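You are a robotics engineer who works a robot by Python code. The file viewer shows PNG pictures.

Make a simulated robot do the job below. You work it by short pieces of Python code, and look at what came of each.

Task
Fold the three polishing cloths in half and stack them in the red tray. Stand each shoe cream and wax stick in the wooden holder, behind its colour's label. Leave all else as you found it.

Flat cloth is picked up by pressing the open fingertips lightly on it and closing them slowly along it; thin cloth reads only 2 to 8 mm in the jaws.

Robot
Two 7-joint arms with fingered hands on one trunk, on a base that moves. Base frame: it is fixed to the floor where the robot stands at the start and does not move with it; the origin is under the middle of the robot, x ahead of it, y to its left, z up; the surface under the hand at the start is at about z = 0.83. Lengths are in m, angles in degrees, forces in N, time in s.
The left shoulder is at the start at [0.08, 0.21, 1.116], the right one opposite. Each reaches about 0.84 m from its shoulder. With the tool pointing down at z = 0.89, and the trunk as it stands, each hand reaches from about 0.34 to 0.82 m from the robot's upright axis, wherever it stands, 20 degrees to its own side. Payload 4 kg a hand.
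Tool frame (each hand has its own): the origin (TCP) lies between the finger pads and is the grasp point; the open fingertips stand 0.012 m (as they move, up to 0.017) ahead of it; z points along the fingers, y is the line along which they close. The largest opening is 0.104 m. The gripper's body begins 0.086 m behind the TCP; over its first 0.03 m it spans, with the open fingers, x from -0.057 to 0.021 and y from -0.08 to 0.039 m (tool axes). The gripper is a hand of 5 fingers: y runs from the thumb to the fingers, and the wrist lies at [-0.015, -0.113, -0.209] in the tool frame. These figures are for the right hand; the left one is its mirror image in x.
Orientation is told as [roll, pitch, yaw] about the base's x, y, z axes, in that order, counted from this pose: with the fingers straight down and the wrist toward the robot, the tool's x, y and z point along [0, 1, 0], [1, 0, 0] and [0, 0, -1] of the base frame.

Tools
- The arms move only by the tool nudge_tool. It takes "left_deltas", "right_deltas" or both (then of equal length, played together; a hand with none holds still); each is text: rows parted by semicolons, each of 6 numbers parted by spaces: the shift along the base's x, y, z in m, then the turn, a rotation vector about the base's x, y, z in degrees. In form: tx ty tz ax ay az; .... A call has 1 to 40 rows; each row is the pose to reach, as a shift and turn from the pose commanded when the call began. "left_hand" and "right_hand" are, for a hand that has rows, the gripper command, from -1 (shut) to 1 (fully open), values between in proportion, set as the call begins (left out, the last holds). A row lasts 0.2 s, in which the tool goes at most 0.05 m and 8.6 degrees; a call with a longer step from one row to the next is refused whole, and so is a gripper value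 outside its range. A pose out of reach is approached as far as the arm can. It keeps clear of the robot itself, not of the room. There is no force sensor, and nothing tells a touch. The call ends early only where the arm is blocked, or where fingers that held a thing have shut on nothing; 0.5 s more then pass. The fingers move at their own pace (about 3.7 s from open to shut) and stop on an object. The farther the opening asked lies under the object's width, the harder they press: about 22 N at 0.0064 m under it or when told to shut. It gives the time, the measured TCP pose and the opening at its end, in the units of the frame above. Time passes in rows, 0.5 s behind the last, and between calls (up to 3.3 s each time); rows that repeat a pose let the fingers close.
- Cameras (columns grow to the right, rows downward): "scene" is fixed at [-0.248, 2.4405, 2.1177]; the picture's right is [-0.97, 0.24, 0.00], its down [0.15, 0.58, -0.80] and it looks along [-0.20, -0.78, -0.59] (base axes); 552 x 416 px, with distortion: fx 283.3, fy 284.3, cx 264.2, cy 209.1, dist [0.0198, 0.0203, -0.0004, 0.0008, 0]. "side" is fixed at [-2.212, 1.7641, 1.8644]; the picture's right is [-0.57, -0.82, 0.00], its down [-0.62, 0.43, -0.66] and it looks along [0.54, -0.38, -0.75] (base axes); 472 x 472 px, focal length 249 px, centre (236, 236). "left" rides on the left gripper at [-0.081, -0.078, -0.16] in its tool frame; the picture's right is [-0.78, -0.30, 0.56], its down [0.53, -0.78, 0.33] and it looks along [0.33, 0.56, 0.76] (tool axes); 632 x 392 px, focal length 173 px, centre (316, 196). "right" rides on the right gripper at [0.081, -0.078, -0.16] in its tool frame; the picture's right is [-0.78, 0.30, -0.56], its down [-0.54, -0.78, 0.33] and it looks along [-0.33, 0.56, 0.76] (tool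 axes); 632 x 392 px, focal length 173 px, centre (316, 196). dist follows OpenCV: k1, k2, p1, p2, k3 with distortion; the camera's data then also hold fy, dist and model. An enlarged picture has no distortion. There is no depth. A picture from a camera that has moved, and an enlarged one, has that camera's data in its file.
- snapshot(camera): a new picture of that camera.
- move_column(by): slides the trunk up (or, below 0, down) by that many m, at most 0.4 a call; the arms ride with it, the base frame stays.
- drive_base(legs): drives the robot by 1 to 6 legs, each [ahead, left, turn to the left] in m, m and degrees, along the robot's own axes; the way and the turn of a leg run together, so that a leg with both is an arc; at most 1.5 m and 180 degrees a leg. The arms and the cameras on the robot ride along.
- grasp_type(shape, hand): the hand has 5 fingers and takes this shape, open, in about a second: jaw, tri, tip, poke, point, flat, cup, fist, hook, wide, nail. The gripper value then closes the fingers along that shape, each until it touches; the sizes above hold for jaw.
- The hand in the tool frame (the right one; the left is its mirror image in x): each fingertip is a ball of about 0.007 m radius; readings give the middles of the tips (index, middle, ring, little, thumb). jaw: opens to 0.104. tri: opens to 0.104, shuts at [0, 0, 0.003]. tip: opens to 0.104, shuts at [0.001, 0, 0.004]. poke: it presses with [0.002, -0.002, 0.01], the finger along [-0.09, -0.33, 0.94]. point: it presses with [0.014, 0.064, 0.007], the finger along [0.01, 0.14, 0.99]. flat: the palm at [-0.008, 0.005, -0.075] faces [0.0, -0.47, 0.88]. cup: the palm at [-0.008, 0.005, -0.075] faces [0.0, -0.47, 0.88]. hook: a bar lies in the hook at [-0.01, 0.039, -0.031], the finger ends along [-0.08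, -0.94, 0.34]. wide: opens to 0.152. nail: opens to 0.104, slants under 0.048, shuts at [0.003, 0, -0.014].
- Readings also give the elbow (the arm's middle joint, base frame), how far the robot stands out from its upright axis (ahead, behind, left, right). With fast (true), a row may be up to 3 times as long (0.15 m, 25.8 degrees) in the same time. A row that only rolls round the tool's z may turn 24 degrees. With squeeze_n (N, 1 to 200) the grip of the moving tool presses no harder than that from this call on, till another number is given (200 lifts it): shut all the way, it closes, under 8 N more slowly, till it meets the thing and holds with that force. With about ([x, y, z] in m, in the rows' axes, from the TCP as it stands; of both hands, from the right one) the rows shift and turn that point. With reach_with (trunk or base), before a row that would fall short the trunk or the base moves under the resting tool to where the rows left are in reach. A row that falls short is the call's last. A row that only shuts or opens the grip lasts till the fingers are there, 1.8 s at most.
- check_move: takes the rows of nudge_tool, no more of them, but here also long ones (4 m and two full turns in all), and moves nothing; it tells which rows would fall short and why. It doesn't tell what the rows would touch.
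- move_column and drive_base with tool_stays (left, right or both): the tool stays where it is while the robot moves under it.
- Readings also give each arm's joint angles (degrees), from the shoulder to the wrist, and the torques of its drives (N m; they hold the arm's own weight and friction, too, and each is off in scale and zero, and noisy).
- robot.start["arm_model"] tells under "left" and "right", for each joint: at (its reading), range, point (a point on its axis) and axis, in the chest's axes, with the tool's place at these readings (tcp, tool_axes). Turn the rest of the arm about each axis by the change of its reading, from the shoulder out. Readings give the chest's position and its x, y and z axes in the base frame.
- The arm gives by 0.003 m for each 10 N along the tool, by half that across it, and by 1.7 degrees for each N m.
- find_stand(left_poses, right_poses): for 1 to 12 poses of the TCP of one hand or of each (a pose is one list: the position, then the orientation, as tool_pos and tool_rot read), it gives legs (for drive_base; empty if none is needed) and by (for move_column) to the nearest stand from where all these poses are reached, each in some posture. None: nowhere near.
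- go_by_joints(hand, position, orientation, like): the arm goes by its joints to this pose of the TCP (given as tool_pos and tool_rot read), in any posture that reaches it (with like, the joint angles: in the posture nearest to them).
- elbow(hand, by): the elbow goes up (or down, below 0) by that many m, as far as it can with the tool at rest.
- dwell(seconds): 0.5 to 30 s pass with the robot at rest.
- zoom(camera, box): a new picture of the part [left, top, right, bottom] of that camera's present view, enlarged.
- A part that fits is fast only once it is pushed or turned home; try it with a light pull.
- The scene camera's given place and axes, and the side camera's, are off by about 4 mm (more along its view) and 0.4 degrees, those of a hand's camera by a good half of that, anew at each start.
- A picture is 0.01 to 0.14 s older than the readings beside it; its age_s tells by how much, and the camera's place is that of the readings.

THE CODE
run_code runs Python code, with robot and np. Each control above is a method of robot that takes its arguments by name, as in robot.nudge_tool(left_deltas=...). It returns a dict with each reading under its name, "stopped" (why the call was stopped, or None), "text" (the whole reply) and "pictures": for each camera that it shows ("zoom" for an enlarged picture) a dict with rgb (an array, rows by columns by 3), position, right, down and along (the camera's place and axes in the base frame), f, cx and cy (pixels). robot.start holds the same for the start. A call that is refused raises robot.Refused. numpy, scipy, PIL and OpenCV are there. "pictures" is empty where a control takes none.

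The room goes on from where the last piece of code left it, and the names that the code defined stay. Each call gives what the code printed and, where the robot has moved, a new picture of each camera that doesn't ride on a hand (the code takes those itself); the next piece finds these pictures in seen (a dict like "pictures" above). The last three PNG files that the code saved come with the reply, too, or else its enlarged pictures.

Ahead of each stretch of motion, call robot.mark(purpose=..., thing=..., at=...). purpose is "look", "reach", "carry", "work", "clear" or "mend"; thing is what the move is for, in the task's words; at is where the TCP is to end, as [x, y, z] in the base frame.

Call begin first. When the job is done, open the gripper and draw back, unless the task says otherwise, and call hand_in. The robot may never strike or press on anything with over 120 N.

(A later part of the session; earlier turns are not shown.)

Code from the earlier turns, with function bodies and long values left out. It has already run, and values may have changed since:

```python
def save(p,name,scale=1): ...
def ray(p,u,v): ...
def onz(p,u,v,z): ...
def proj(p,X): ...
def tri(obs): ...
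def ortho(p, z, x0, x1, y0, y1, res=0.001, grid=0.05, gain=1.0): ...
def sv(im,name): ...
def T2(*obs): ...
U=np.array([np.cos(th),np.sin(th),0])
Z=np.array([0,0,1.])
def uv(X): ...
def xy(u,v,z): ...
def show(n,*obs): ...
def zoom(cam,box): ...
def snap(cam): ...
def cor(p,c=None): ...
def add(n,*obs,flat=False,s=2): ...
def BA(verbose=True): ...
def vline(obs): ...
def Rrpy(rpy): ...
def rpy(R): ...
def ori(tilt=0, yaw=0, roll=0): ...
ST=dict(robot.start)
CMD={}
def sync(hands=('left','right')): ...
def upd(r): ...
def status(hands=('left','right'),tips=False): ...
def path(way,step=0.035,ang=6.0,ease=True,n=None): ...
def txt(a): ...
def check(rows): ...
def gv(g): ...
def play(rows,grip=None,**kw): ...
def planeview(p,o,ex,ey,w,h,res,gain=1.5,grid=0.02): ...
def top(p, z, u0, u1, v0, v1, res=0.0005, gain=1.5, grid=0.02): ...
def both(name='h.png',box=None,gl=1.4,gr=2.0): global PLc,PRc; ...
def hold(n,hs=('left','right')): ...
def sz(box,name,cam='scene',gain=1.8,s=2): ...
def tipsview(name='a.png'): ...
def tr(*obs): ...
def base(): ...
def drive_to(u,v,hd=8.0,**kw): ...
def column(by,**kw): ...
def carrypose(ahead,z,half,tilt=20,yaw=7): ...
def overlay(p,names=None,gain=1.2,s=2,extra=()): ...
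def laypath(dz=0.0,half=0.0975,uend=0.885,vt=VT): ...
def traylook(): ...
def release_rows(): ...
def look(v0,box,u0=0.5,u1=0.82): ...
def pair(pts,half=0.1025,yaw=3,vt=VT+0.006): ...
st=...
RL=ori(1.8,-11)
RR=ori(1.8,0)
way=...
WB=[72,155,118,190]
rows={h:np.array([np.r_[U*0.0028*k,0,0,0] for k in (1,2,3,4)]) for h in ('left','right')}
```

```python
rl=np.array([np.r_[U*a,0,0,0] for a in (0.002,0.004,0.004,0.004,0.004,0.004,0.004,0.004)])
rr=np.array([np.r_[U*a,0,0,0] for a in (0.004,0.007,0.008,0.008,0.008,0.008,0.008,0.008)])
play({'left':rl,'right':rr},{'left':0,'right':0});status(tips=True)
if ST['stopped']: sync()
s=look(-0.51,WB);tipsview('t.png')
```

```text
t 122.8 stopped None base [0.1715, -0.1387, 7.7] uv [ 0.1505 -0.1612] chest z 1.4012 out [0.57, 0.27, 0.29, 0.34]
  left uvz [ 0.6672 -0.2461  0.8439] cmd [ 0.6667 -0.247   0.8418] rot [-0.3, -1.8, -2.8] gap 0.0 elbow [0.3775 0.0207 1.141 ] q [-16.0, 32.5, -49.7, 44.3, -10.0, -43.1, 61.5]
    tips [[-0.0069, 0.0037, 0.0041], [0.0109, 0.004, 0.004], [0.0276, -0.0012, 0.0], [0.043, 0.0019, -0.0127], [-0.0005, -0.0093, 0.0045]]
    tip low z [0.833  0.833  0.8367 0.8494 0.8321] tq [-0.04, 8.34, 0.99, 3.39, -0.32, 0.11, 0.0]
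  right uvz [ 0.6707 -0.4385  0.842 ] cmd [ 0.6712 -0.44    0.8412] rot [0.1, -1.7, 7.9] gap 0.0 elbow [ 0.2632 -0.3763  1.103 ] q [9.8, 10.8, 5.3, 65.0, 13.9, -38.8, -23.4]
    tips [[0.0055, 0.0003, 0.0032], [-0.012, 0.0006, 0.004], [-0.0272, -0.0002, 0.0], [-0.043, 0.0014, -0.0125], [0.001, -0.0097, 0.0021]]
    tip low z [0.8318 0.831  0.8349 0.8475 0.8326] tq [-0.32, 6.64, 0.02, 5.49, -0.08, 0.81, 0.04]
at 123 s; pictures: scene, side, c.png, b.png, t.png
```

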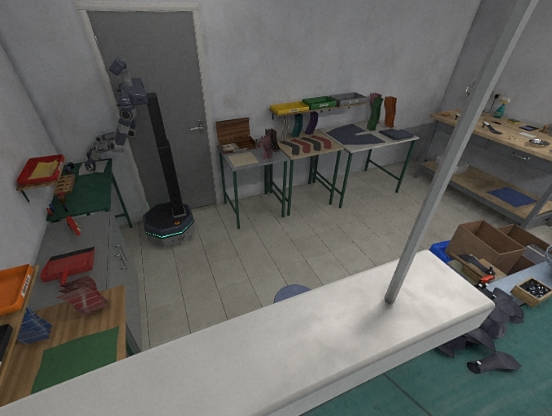

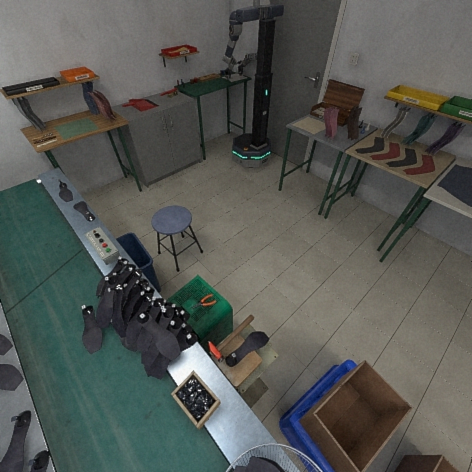

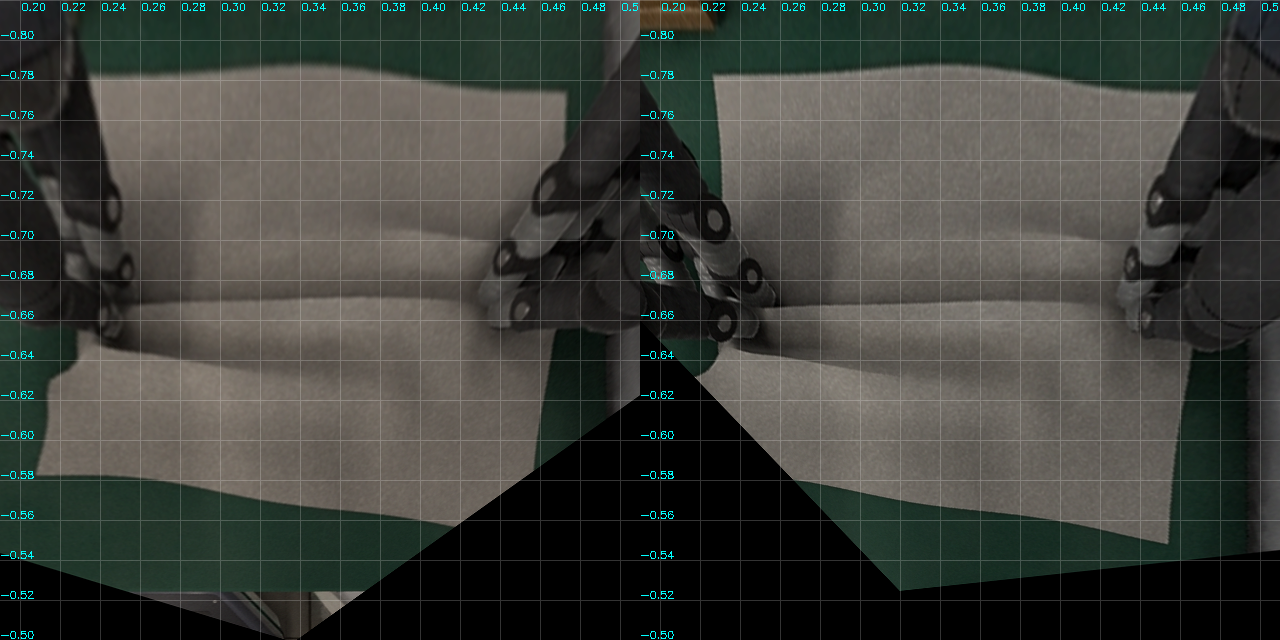

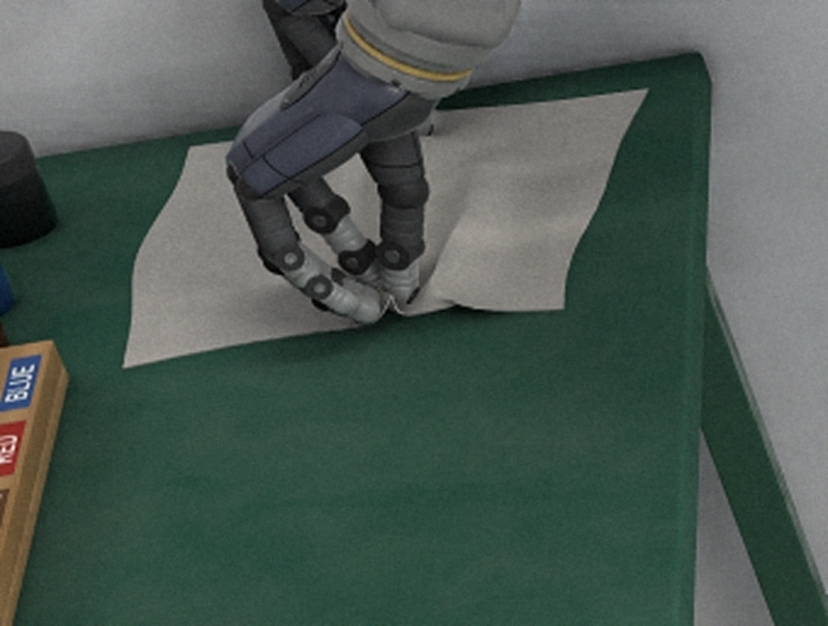

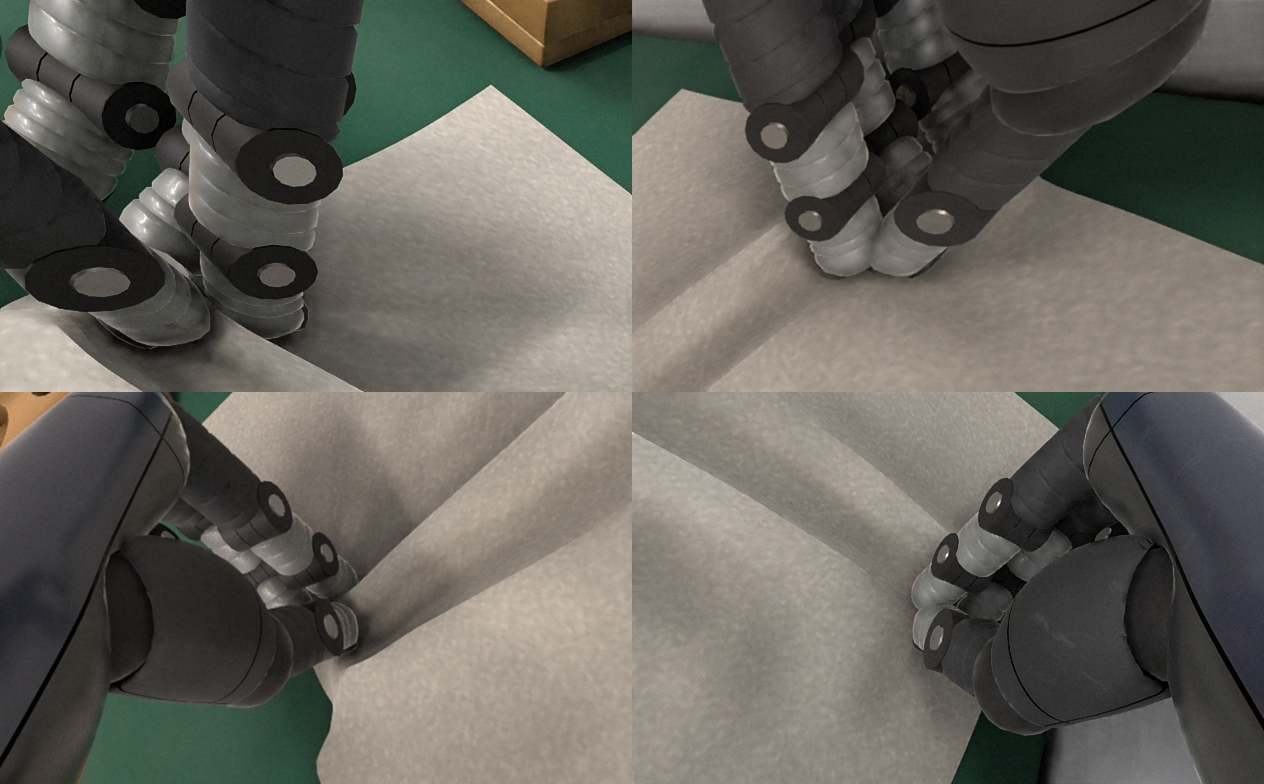

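```python
rows=path({h:[(CMD[h][0]+Z*0.02,CMD[h][1])] for h in ('left','right')},step=0.007)
play(rows);status(tips=False)
if ST['stopped']: sync()
s=look(-0.51,WB);tipsview('t.png')
```

```text
t 124.7 stopped None base [0.1715, -0.1387, 7.7] uv [ 0.1505 -0.1612] chest z 1.4013 out [0.57, 0.27, 0.29, 0.34]
  left uvz [ 0.6664 -0.2463  0.8619] cmd [ 0.6667 -0.247   0.8618] rot [-0.2, -1.7, -2.8] gap 0.0 elbow [0.3743 0.0262 1.139 ] q [-14.2, 31.7, -49.4, 49.5, -9.2, -46.8, 58.7]
  right uvz [ 0.671  -0.4388  0.8614] cmd [ 0.6712 -0.44    0.8612] rot [0.1, -1.8, 7.9] gap 0.0 elbow [ 0.2602 -0.3759  1.103 ] q [9.7, 10.1, 5.3, 69.6, 12.8, -42.5, -21.9]
at 125 s; pictures: scene, side, c.png, b.png, t.png
```

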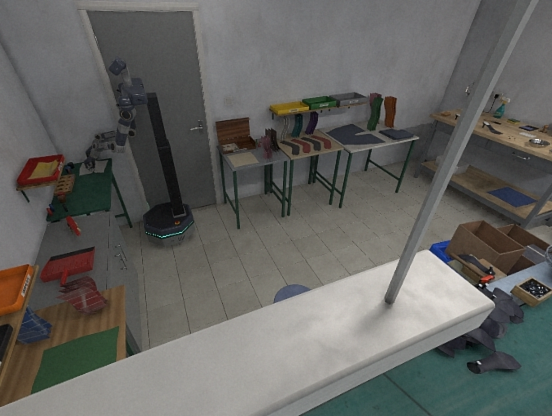

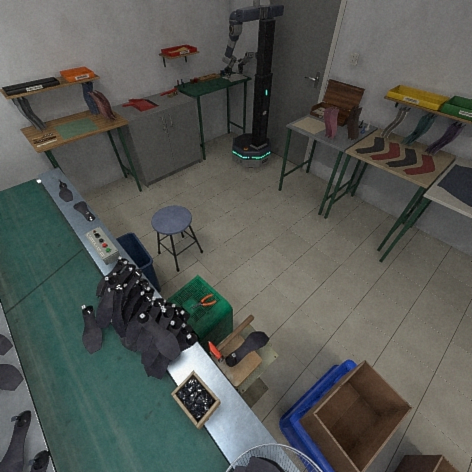

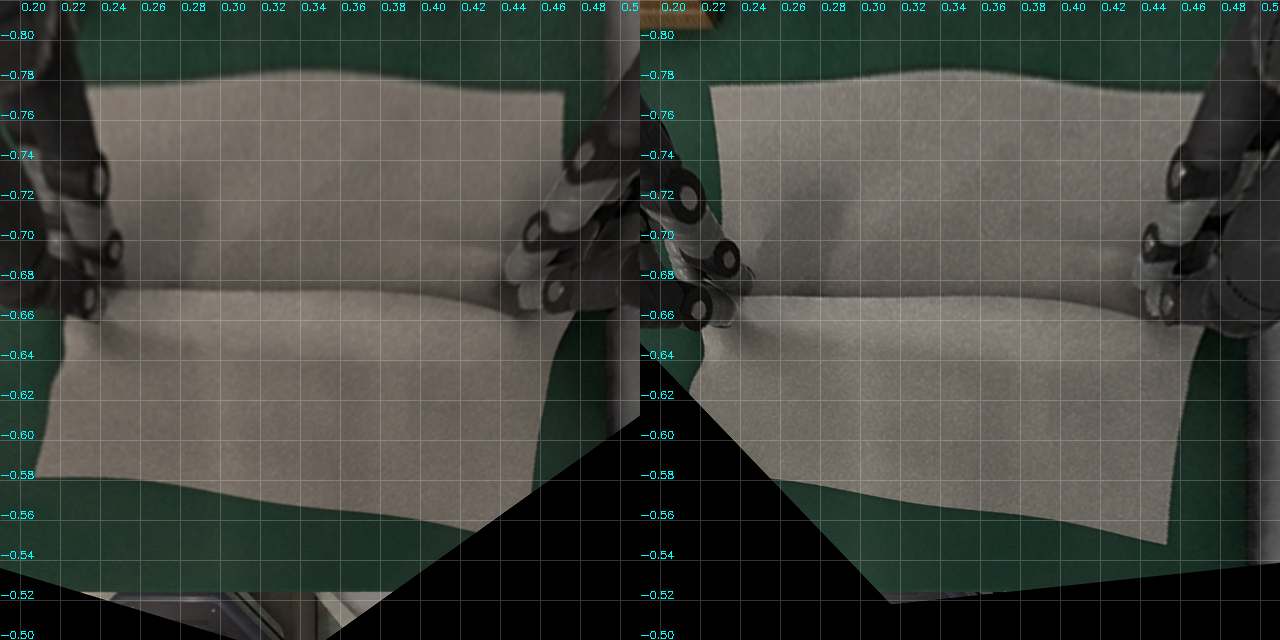

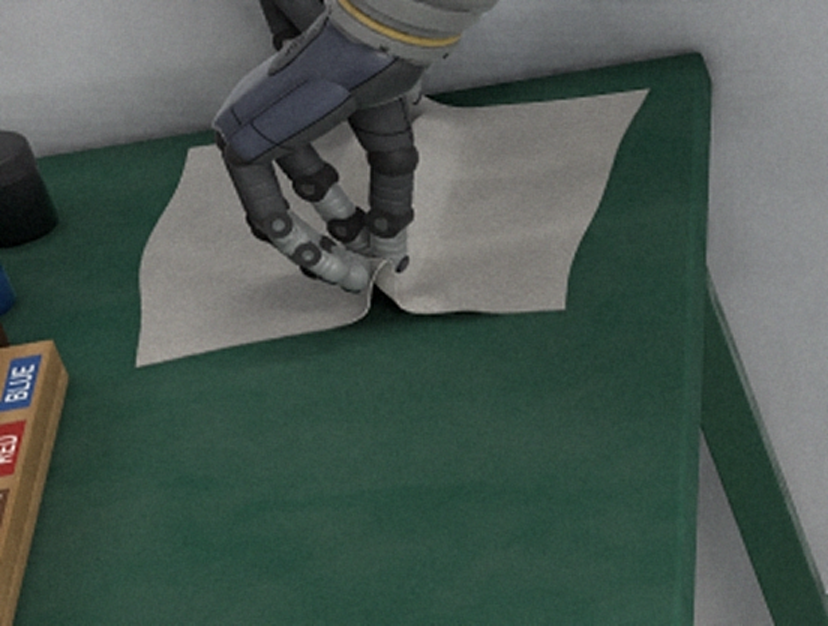

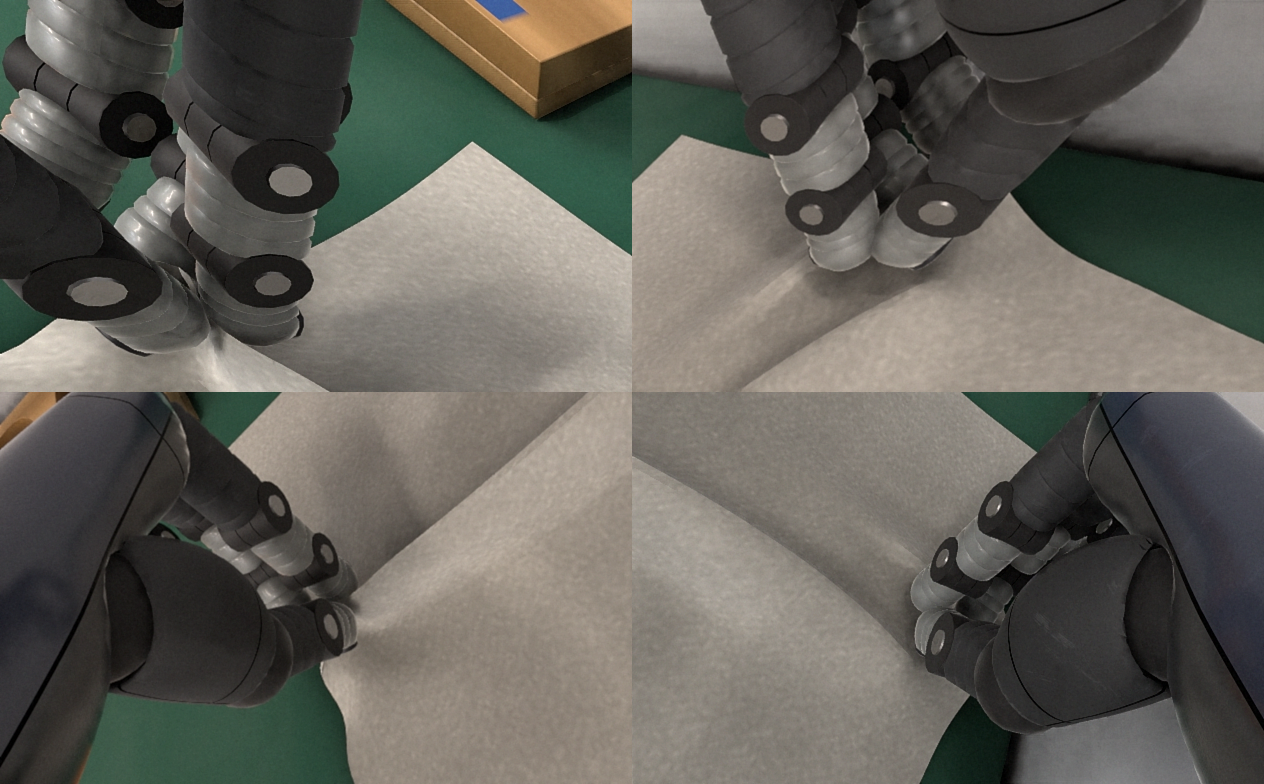

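```python
robot.mark(purpose='mend',thing='white polishing cloth: right hand missed, pinch again',at=list(map(float,xy(0.658,-0.44,0.842))))
sync(['right'])
RR=ori(2.5,0)
rows=path({'right':[(xy(0.655,-0.44,0.864),RR)]},n=6,ease=False)
play(rows,{'right':0.036});status(['right'])
rows=path({'right':[(xy(0.6545,-0.44,0.8408),RR)]},step=0.007)
play(rows);status(['right'],tips=True)
rr=np.array([np.r_[U*a,0,0,0] for a in (0.002,0.004,0.005,0.005)])
play({'right':rr},{'right':0.02});status(['right'],tips=True)
if ST['stopped']: sync(['right'])
s=look(-0.51,WB);tipsview('t.png')
```

```text
t 126.3 stopped None base [0.1715, -0.1387, 7.7] uv [ 0.1505 -0.1612] chest z 1.4013 out [0.57, 0.27, 0.29, 0.34]
  right uvz [ 0.6549 -0.4395  0.864 ] cmd [ 0.655 -0.44   0.864] rot [-0.1, -2.2, 7.9] gap 0.0348 elbow [ 0.2435 -0.3725  1.101 ] q [10.0, 6.8, 5.5, 73.4, 13.6, -42.8, -22.7]
t 127.6 stopped None base [0.1715, -0.1387, 7.7] uv [ 0.1505 -0.1612] chest z 1.4014 out [0.57, 0.27, 0.29, 0.34]
  right uvz [ 0.655  -0.4396  0.8432] cmd [ 0.6545 -0.44    0.8408] rot [-0.2, -2.6, 7.9] gap 0.0351 elbow [ 0.2454 -0.3738  1.101 ] q [10.2, 7.2, 5.4, 68.7, 15.0, -38.3, -24.6]
    tips [[0.0065, 0.0254, 0.0041], [-0.0114, 0.0245, 0.0042], [-0.0268, 0.025, 0.0002], [-0.0423, 0.0276, -0.0119], [0.0001, -0.0271, 0.0033]]
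    tip low z [0.8332 0.8332 0.8372 0.8495 0.8317] tq [-0.57, 5.07, -0.32, 2.91, 0.03, 0.71, -0.05]
t 128.9 stopped None base [0.1716, -0.1387, 7.7] uv [ 0.1506 -0.1612] chest z 1.4012 out [0.57, 0.27, 0.29, 0.34]
  right uvz [ 0.6597 -0.4393  0.8406] cmd [ 0.6595 -0.44    0.8408] rot [-0.2, -2.5, 8.0] gap 0.0165 elbow [ 0.2493 -0.3743  1.101 ] q [10.0, 8.1, 5.4, 67.5, 14.8, -37.9, -24.5]
    tips [[0.0064, 0.009, 0.003], [-0.0117, 0.0148, 0.003], [-0.0273, 0.012, -0.0002], [-0.0431, 0.0132, -0.0137], [0.0009, -0.0078, -0.0004]]
    tip low z [0.831  0.8313 0.8344 0.848  0.8337] tq [-0.72, 5.86, -0.15, 5.22, 0.31, 0.95, -0.08]
at 130 s; pictures: scene, side, c.png, b.png, t.png
```

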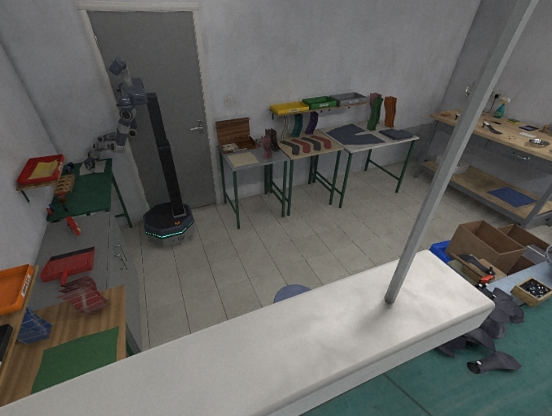

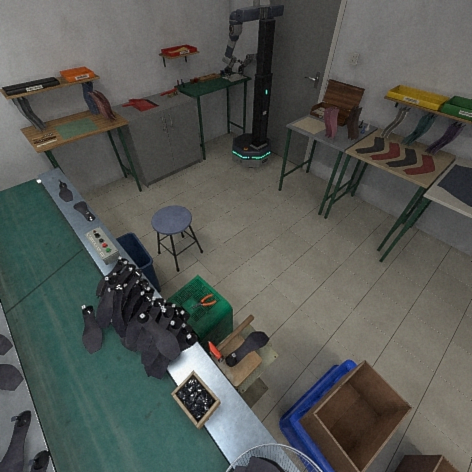

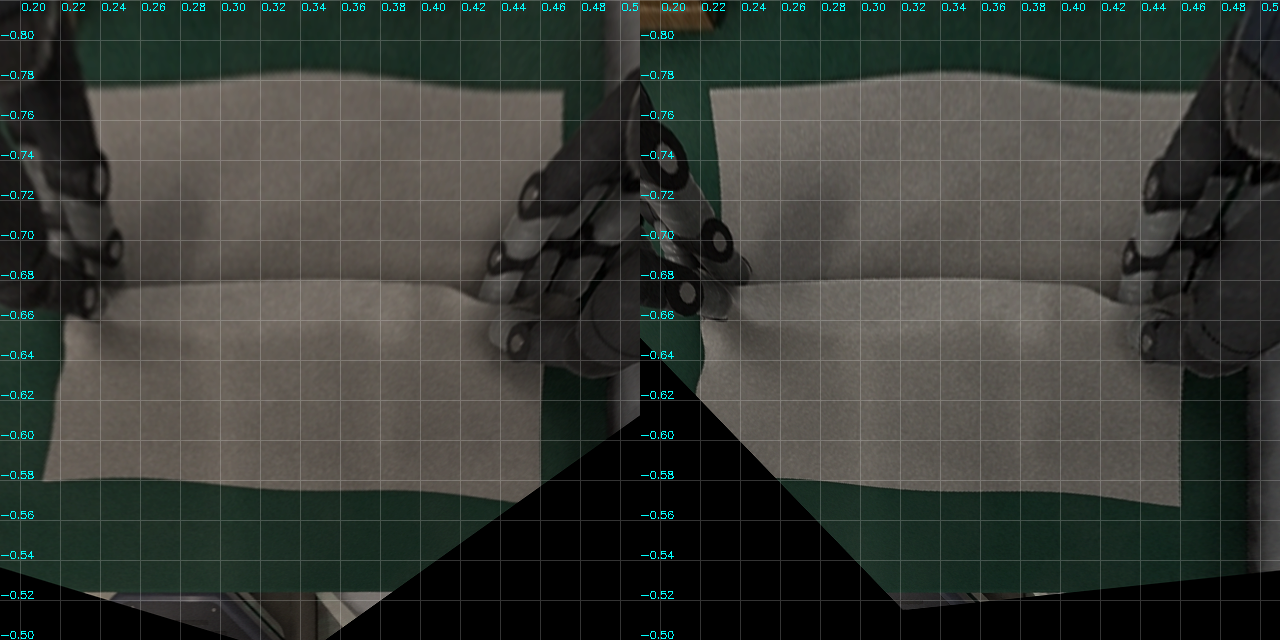

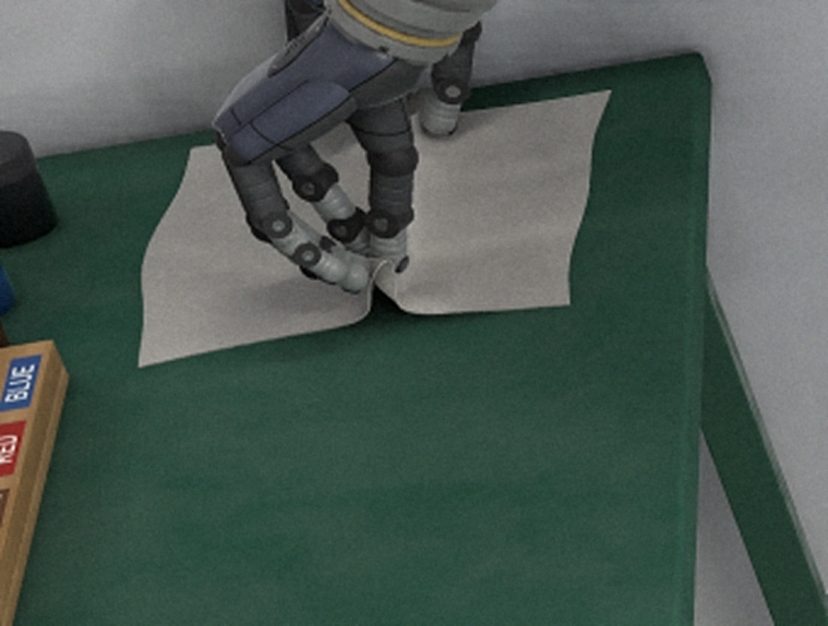

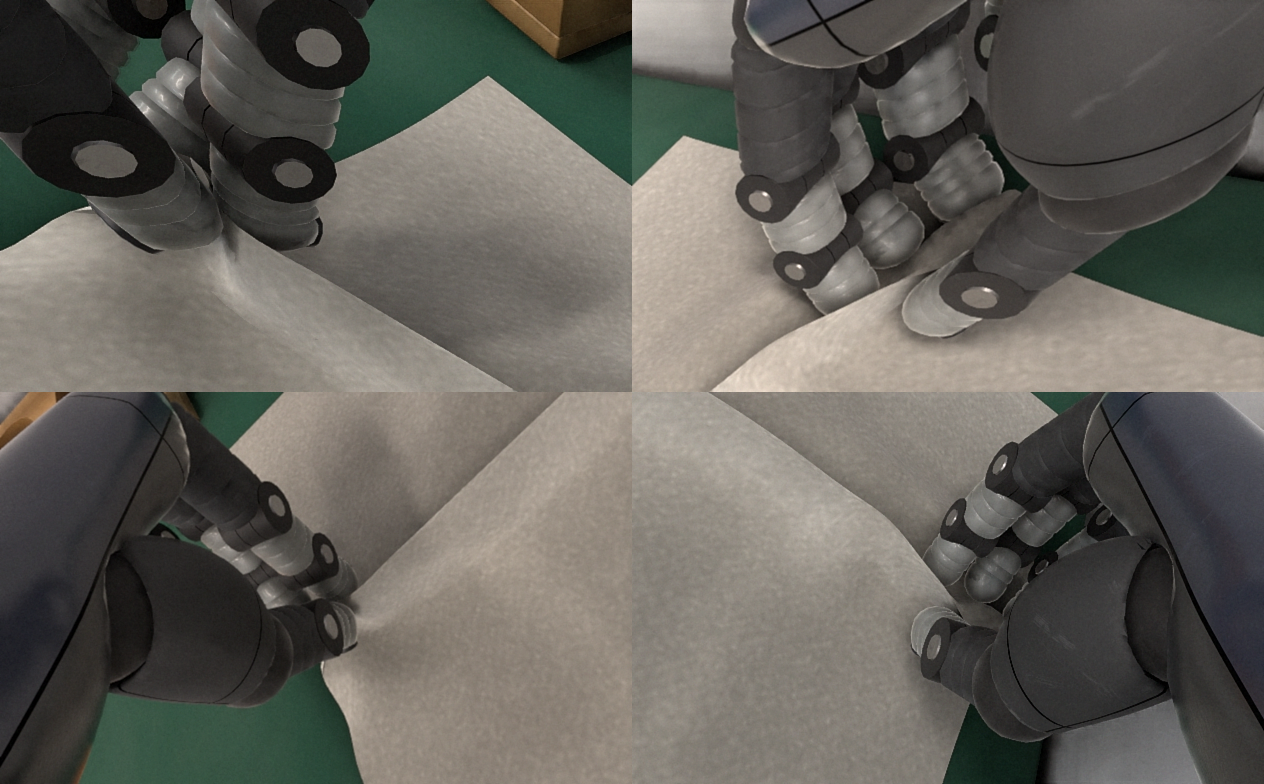

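```python
play(hold(4,['right']),{'right':0});status(['right'],tips=True)
if ST['stopped']: sync(['right'])
robot.mark(purpose='work',thing='white polishing cloth: lift its middle so that it folds',at=list(map(float,xy(0.66,-0.225,1.0))))
RR=ori(2,1)
way={'left':[(xy(0.665,-0.2455,0.868),RL),(xy(0.664,-0.243,0.895),RL)],'right':[(xy(0.661,-0.4395,0.866),RR),(xy(0.664,-0.438,0.895),RR)]}
play(path(way,step=0.009));status(tips=True)
if ST['stopped']: sync()
both('a.png',gl=1.3,gr=1.6);tipsview('t.png')
s=sz([72,148,118,185],'b.png',s=1.5,gain=1.5)
```

```text
t 131.0 stopped None base [0.1715, -0.1387, 7.7] uv [ 0.1505 -0.1612] chest z 1.4013 out [0.56, 0.27, 0.29, 0.34]
  right uvz [ 0.6601 -0.4394  0.8413] cmd [ 0.6595 -0.44    0.8408] rot [-0.2, -2.6, 8.0] gap 0.0057 elbow [ 0.2503 -0.3745  1.102 ] q [10.1, 8.2, 5.4, 67.5, 14.9, -37.9, -24.5]
    tips [[0.0059, 0.0063, 0.0039], [-0.0106, 0.0086, 0.0035], [-0.027, 0.003, 0.0003], [-0.0433, 0.0056, -0.0127], [0.0005, -0.0083, 0.0011]]
    tip low z [0.8307 0.8312 0.8342 0.8474 0.8328] tq [-0.45, 5.65, -0.03, 4.72, -0.12, 0.72, -0.03]
t 132.9 stopped None base [0.1715, -0.1387, 7.7] uv [ 0.1505 -0.1612] chest z 1.4009 out [0.56, 0.27, 0.28, 0.34]
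  left uvz [ 0.6643 -0.2425  0.8953] cmd [ 0.664 -0.243  0.895] rot [-0.2, -1.7, -2.8] gap 0.0 elbow [0.3719 0.0376 1.137 ] q [-10.0, 30.8, -51.0, 58.4, -7.4, -53.1, 54.8]
    tips [[-0.0069, 0.0037, 0.0041], [0.0115, 0.003, 0.0039], [0.0276, -0.0012, 0.0], [0.043, 0.0019, -0.0127], [-0.0005, -0.0093, 0.0045]]
    tip low z [0.8843 0.8845 0.8882 0.9009 0.8835] tq [0.46, 9.88, 1.9, 4.04, -0.55, 0.12, -0.03]
  right uvz [ 0.664  -0.4376  0.8952] cmd [ 0.664 -0.438  0.895] rot [0.1, -2.0, 8.8] gap 0.003 elbow [ 0.2513 -0.3746  1.101 ] q [9.9, 8.3, 5.3, 77.9, 12.6, -49.0, -21.4]
    tips [[0.0059, 0.0063, 0.0039], [-0.0103, 0.0067, 0.0027], [-0.0272, 0.001, 0.0013], [-0.043, 0.0027, -0.0133], [0.0016, -0.0071, 0.0024]]
    tip low z [0.8845 0.8857 0.8869 0.9015 0.8856] tq [0.07, 6.7, 0.27, 5.32, 0.11, 0.92, -0.08]
at 133 s; pictures: scene, side, a.png, t.png, b.png
```

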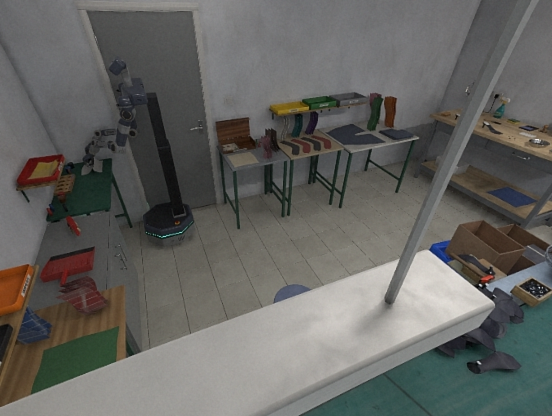

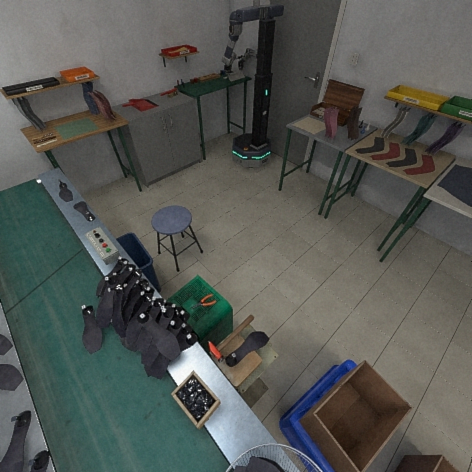

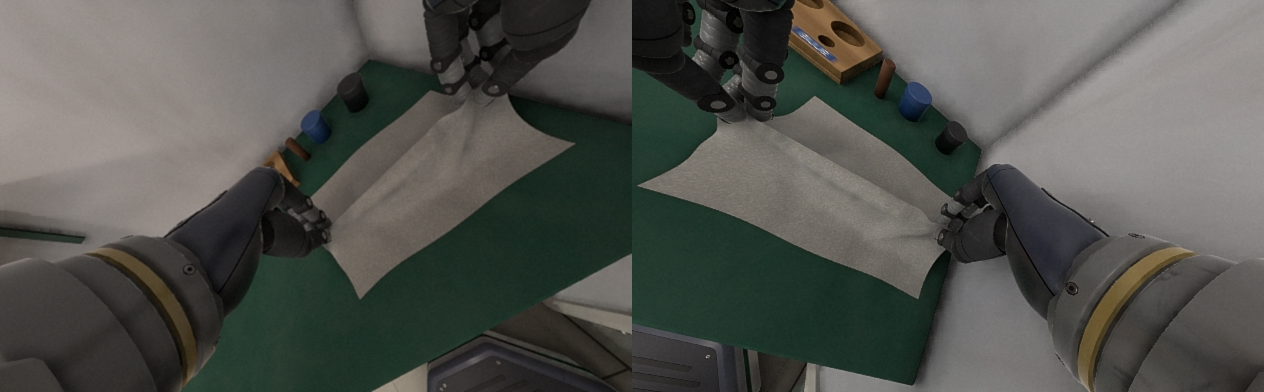

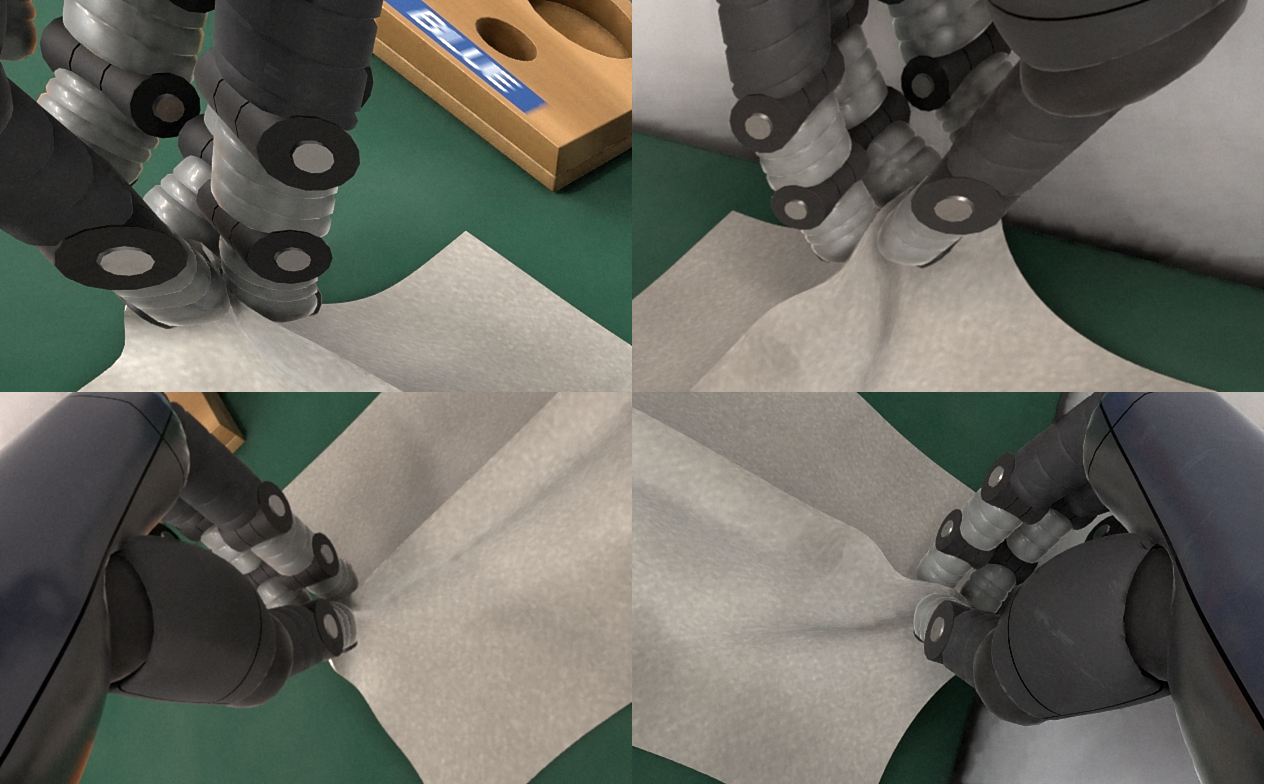

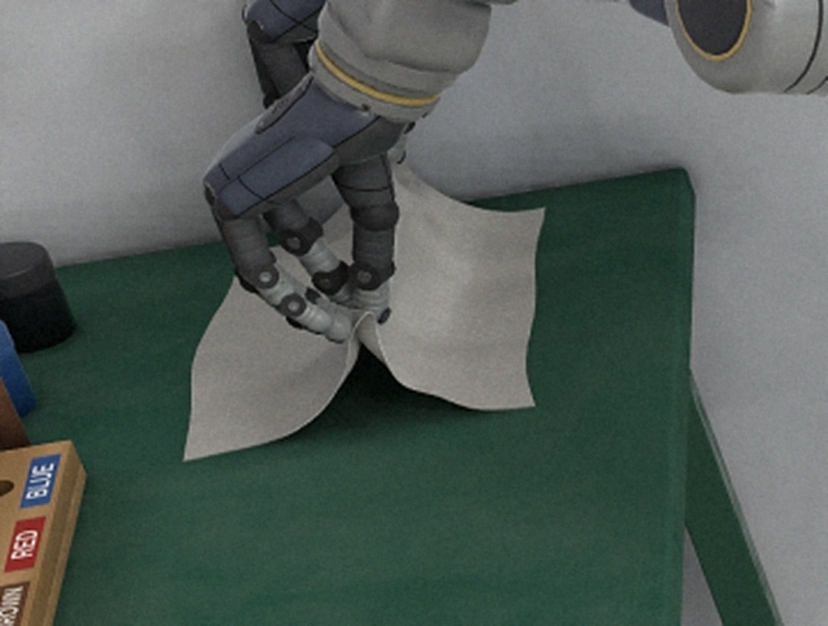

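```python
robot.mark(purpose='carry',thing='folded white polishing cloth to the red tray',at=list(map(float,xy(0.88,0.415,1.195))))
way={}
for h,sg in (('left',1),('right',-1)):
    way[h]=[(xy(0.664,-0.335+sg*0.098,0.97),ori(3,-11 if sg>0 else 2)),(xy(0.664,-0.25+sg*0.0985,1.12),ori(12,-9 if sg>0 else 5)),(xy(0.675,-0.16+sg*0.099,1.27),ori(20,-sg*6))]
rows=path(way,step=[0.017,0.03,0.032]);check(rows)
play(rows);status()
if ST['stopped']: sync()
drive_to(0.125,0.32);status()
both('a.png',gl=1.1,gr=1.3)
s=sz([30,135,100,190],'b.png',s=1.5,gain=1.3)
d=sz([165,25,215,75],'c.png',cam='side',s=1.5,gain=1.3)
```

```text
every row is in reach
left fingertips at the last pose, as now bent (base frame): [[0.682, 0.028, 1.268], [0.681, 0.046, 1.267], [0.675, 0.062, 1.27], [0.673, 0.078, 1.283], [0.67, 0.034, 1.263]]
right fingertips at the last pose, as now bent (base frame): [[0.71, -0.155, 1.268], [0.714, -0.171, 1.269], [0.713, -0.188, 1.269], [0.714, -0.204, 1.283], [0.699, -0.163, 1.266]]
t 137.0 stopped None base [0.1715, -0.1387, 7.7] uv [ 0.1505 -0.1612] chest z 1.4014 out [0.57, 0.27, 0.34, 0.28]
  left uvz [ 0.6753 -0.0592  1.2701] cmd [ 0.675 -0.061  1.27 ] rot [-0.3, -20.0, 2.0] gap 0.0 elbow [0.4145 0.1114 1.173 ] q [15.5, 43.7, -36.4, 117.2, 7.8, -97.3, 25.1]
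  right uvz [ 0.6757 -0.2572  1.2706] cmd [ 0.675 -0.259  1.27 ] rot [-0.2, -19.9, 14.1] gap 0.0027 elbow [ 0.3929 -0.344   1.152 ] q [-10.5, 37.8, -7.7, 116.3, -6.2, -97.7, 8.6]
t 140.2 stopped None base [0.0725, 0.3393, 8.1] uv [0.119  0.3259] chest z 1.4014 out [0.57, 0.27, 0.34, 0.29]
  left uvz [0.6482 0.4287 1.2699] cmd [0.6482 0.4287 1.2699] rot [-0.1, -20.0, 2.4] gap 0.0 elbow [0.3851 0.5992 1.173 ] q [15.5, 43.6, -36.4, 117.2, 7.8, -97.2, 25.1]
  right uvz [0.6499 0.2307 1.2699] cmd [0.6499 0.2307 1.2699] rot [-0.1, -19.9, 14.4] gap 0.0027 elbow [0.3675 0.1432 1.152 ] q [-10.5, 37.7, -7.6, 116.3, -6.2, -97.6, 8.6]
at 140 s; pictures: scene, side, a.png, b.png, c.png
```

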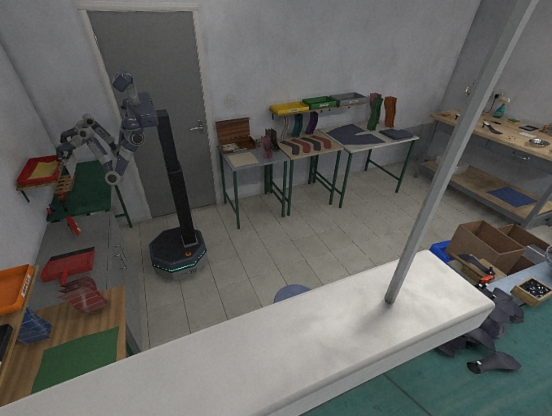

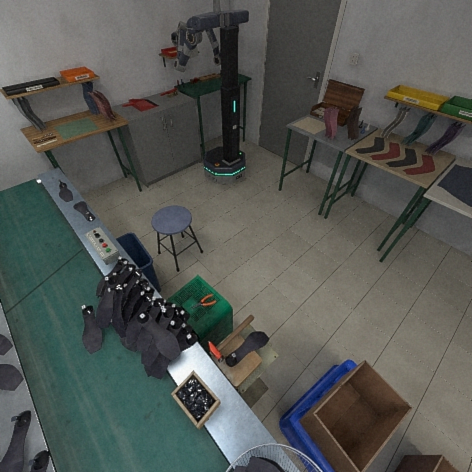

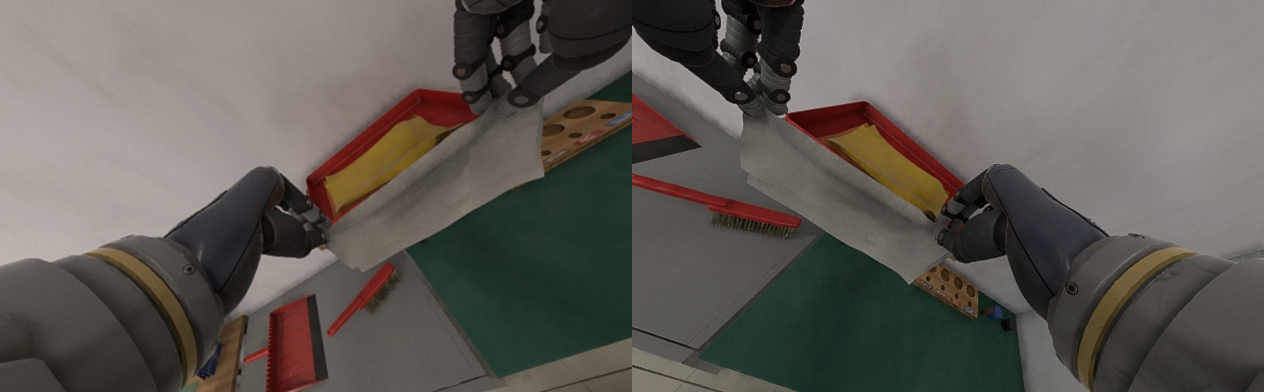

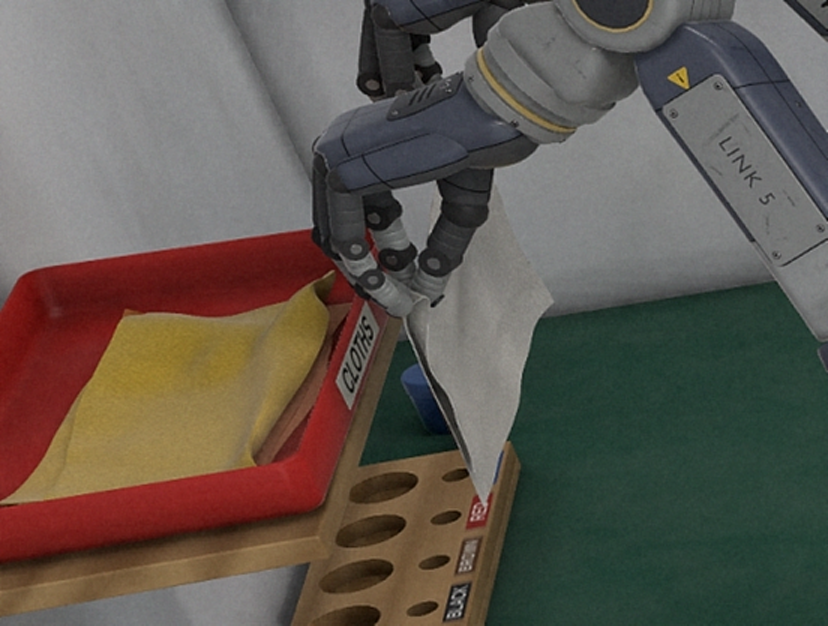

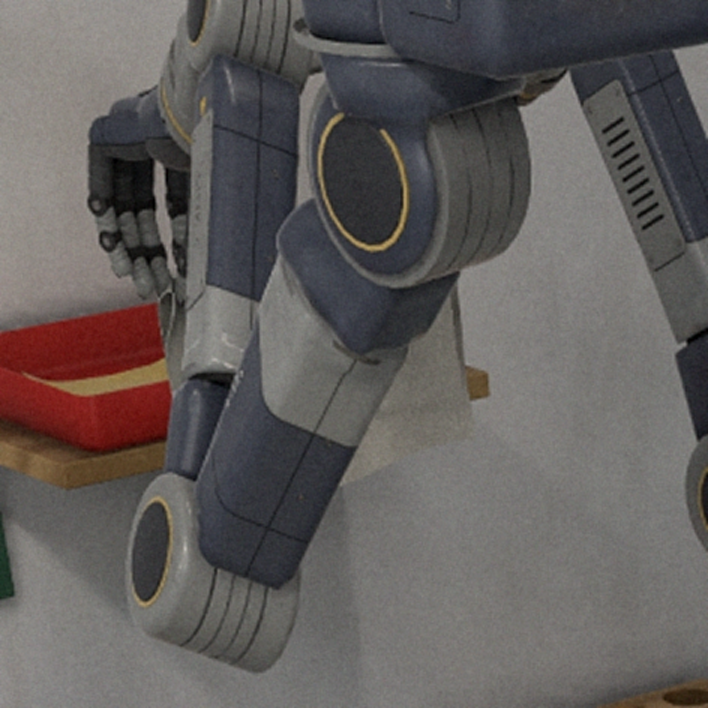

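```python
rows=path(pair([(0.74,1.258,20),(0.80,1.246,20),(0.845,1.218,20),(0.866,1.193,20)],half=0.099,yaw=6,vt=0.321),step=[0.02,0.015,0.012,0.01]);check(rows)
play(rows);status(tips=True)
if ST['stopped']: sync()
def traylook(z=1.172):
    both('a.png',gl=1.3,gr=1.5)
    sv(np.hstack([top(PLc,z,0.70,0.95,0.135,0.49,res=0.00056,gain=1.3),top(PRc,z,0.70,0.95,0.135,0.49,res=0.00056,gain=1.6)]),'c.png')
    return sz([15,153,62,190],'b.png',s=2,gain=1.5)
s=traylook()
```

```text
every row is in reach
left fingertips at the last pose, as now bent (base frame): [[0.803, 0.531, 1.19], [0.802, 0.549, 1.19], [0.796, 0.565, 1.192], [0.794, 0.581, 1.206], [0.792, 0.538, 1.186]]
right fingertips at the last pose, as now bent (base frame): [[0.831, 0.349, 1.191], [0.835, 0.333, 1.192], [0.834, 0.316, 1.193], [0.835, 0.3, 1.206], [0.82, 0.341, 1.189]]
t 145.1 stopped None base [0.0725, 0.3394, 8.1] uv [0.119 0.326] chest z 1.4014 out [0.78, 0.27, 0.32, 0.28]
  left uvz [0.8659 0.4217 1.1933] cmd [0.866 0.42  1.193] rot [0.0, -20.1, 1.9] gap 0.0 elbow [0.4404 0.5753 1.225 ] q [6.7, 57.3, -32.8, 62.0, 11.4, -57.1, 19.9]
    tips [[-0.0071, 0.0032, 0.0036], [0.0115, 0.003, 0.0039], [0.0276, -0.0012, 0.0], [0.043, 0.0019, -0.0127], [0.0008, -0.0084, 0.0035]]
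    tip low z [1.184  1.1837 1.1859 1.1989 1.1801] tq [0.62, 12.58, 2.06, 3.88, -0.5, 0.5, -0.04]
  right uvz [0.8655 0.2235 1.1921] cmd [0.866 0.222 1.193] rot [0.0, -20.0, 14.1] gap 0.0027 elbow [0.4276 0.1398 1.205 ] q [-6.3, 52.9, -4.1, 62.8, -0.8, -58.6, 4.8]
    tips [[0.0059, 0.0063, 0.0039], [-0.0103, 0.0067, 0.0027], [-0.0272, 0.001, 0.0013], [-0.043, 0.0027, -0.0133], [0.0016, -0.0071, 0.0024]]
    tip low z [1.1836 1.1849 1.1842 1.1985 1.1804] tq [0.15, 14.94, 0.54, 5.08, -0.41, 1.27, -0.11]
at 145 s; pictures: scene, side, a.png, c.png, b.png
```

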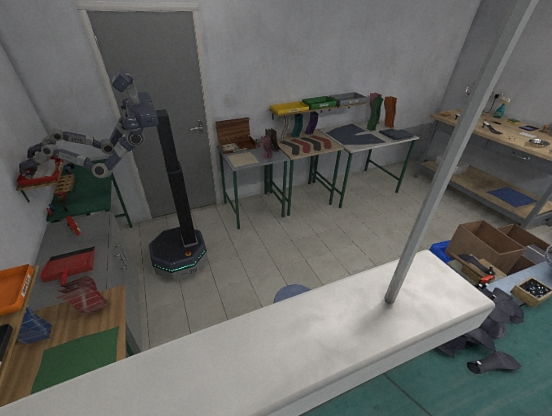

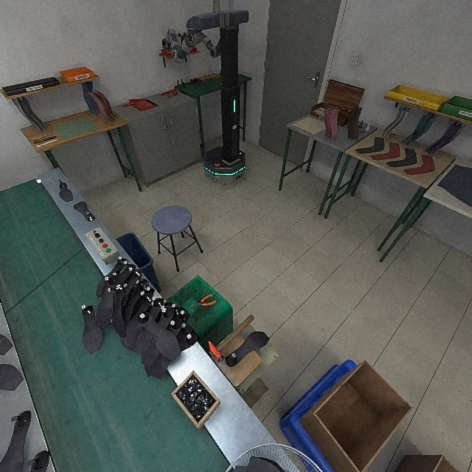

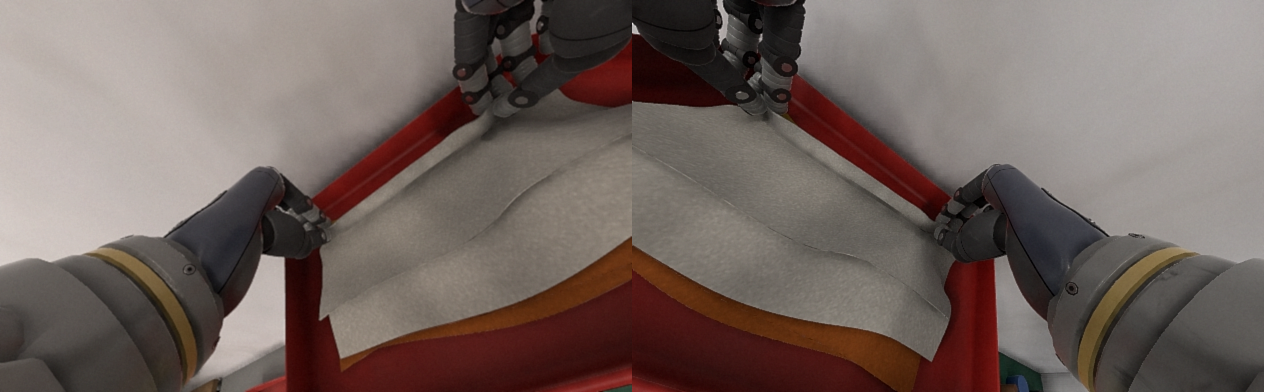

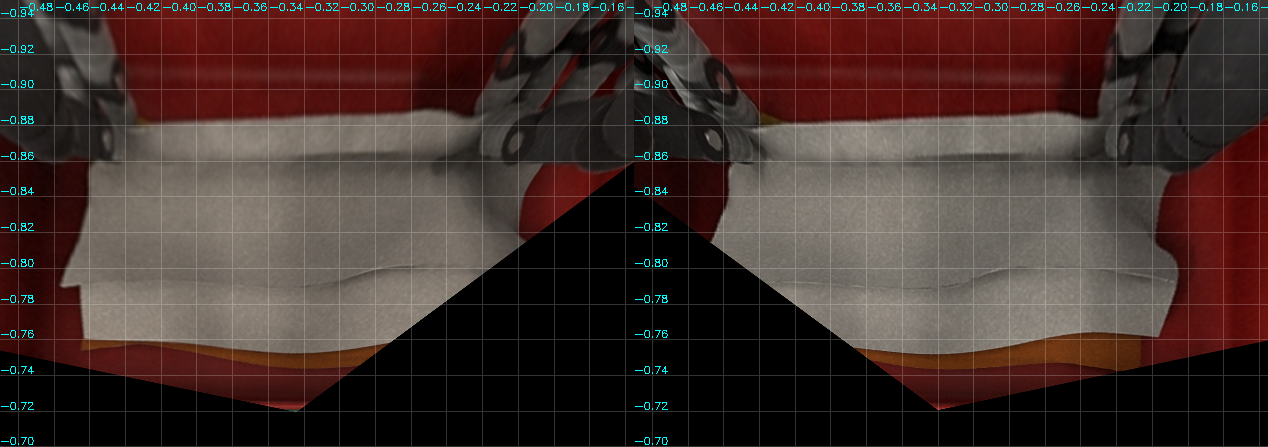

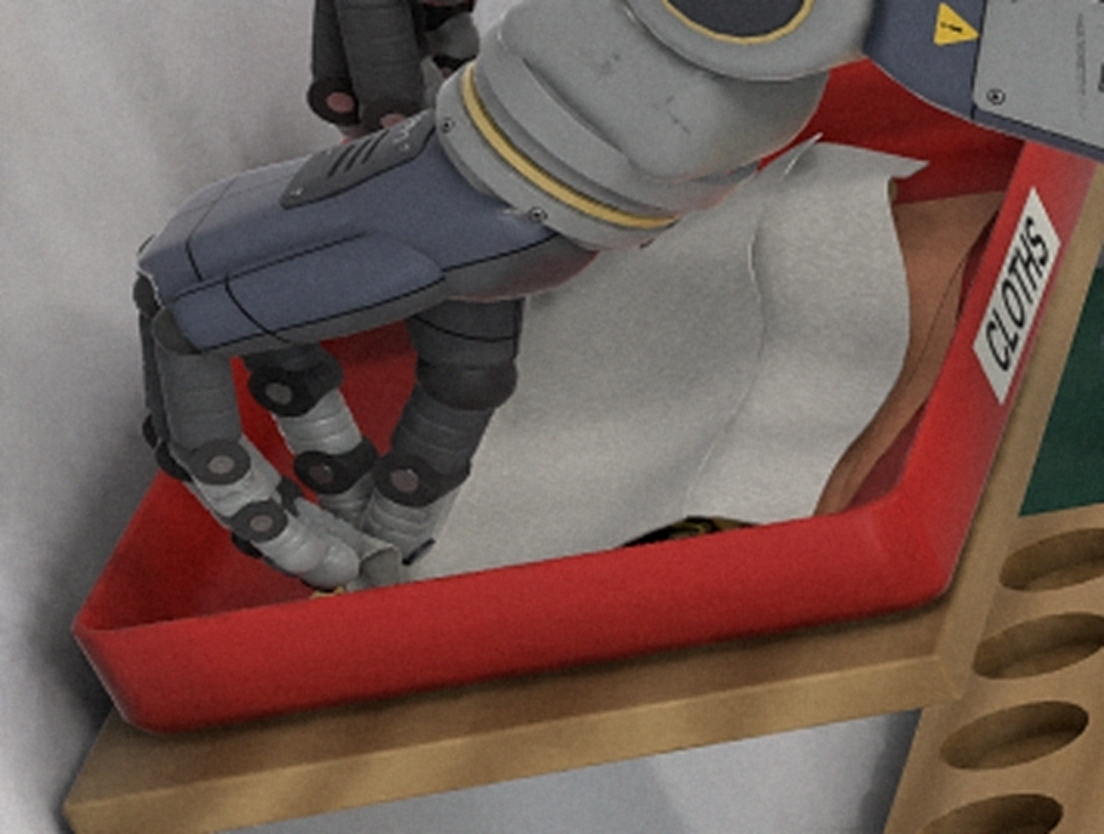

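```python
a=zoom('left',[290,210,470,385]);b=zoom('right',[180,215,345,392]);c=zoom('left',[420,60,632,260]);e=zoom('right',[0,60,220,300])
sv(np.vstack([np.hstack([np.clip(a['rgb']*1.7,0,255),np.clip(b['rgb']*1.7,0,255)]),np.hstack([np.clip(e['rgb']*1.7,0,255),np.clip(c['rgb']*1.7,0,255)])]).astype(np.uint8),'a.png')
s=sz([36,160,60,184],'b.png',s=2,gain=1.7)
d=sz([160,40,198,64],'c.png',cam='side',s=2,gain=1.4)
s0=zoom('scene',[15,153,62,190])
print('top-left corner');tr((PLc,318,320,1),(s0,688,515,2))
print('bottom-left');tr((PLc,341,359,1),(s0,815,520,2))
print('bottom-right');tr((PRc,934-632,362,1),(s0,928,161,2))
print('top-right');tr((PRc,950-632,320,1),(s0,822,133,2))
```

```text
top-left corner
[0.7835 0.447  1.1864] [ 0.6  1.2 -2.1 -0.3]
bottom-left
[0.7581 0.4402 1.1753] [ 1.2  2.6 -3.3 -0. ]
bottom-right
[0.7618 0.1961 1.1742] [ 0.  -0.6  0.6 -0.1]
top-right
[0.7849 0.1982 1.1893] [ 0.  -0.2  0.3  0. ]
at 145 s; pictures: a.png, b.png, c.png
```

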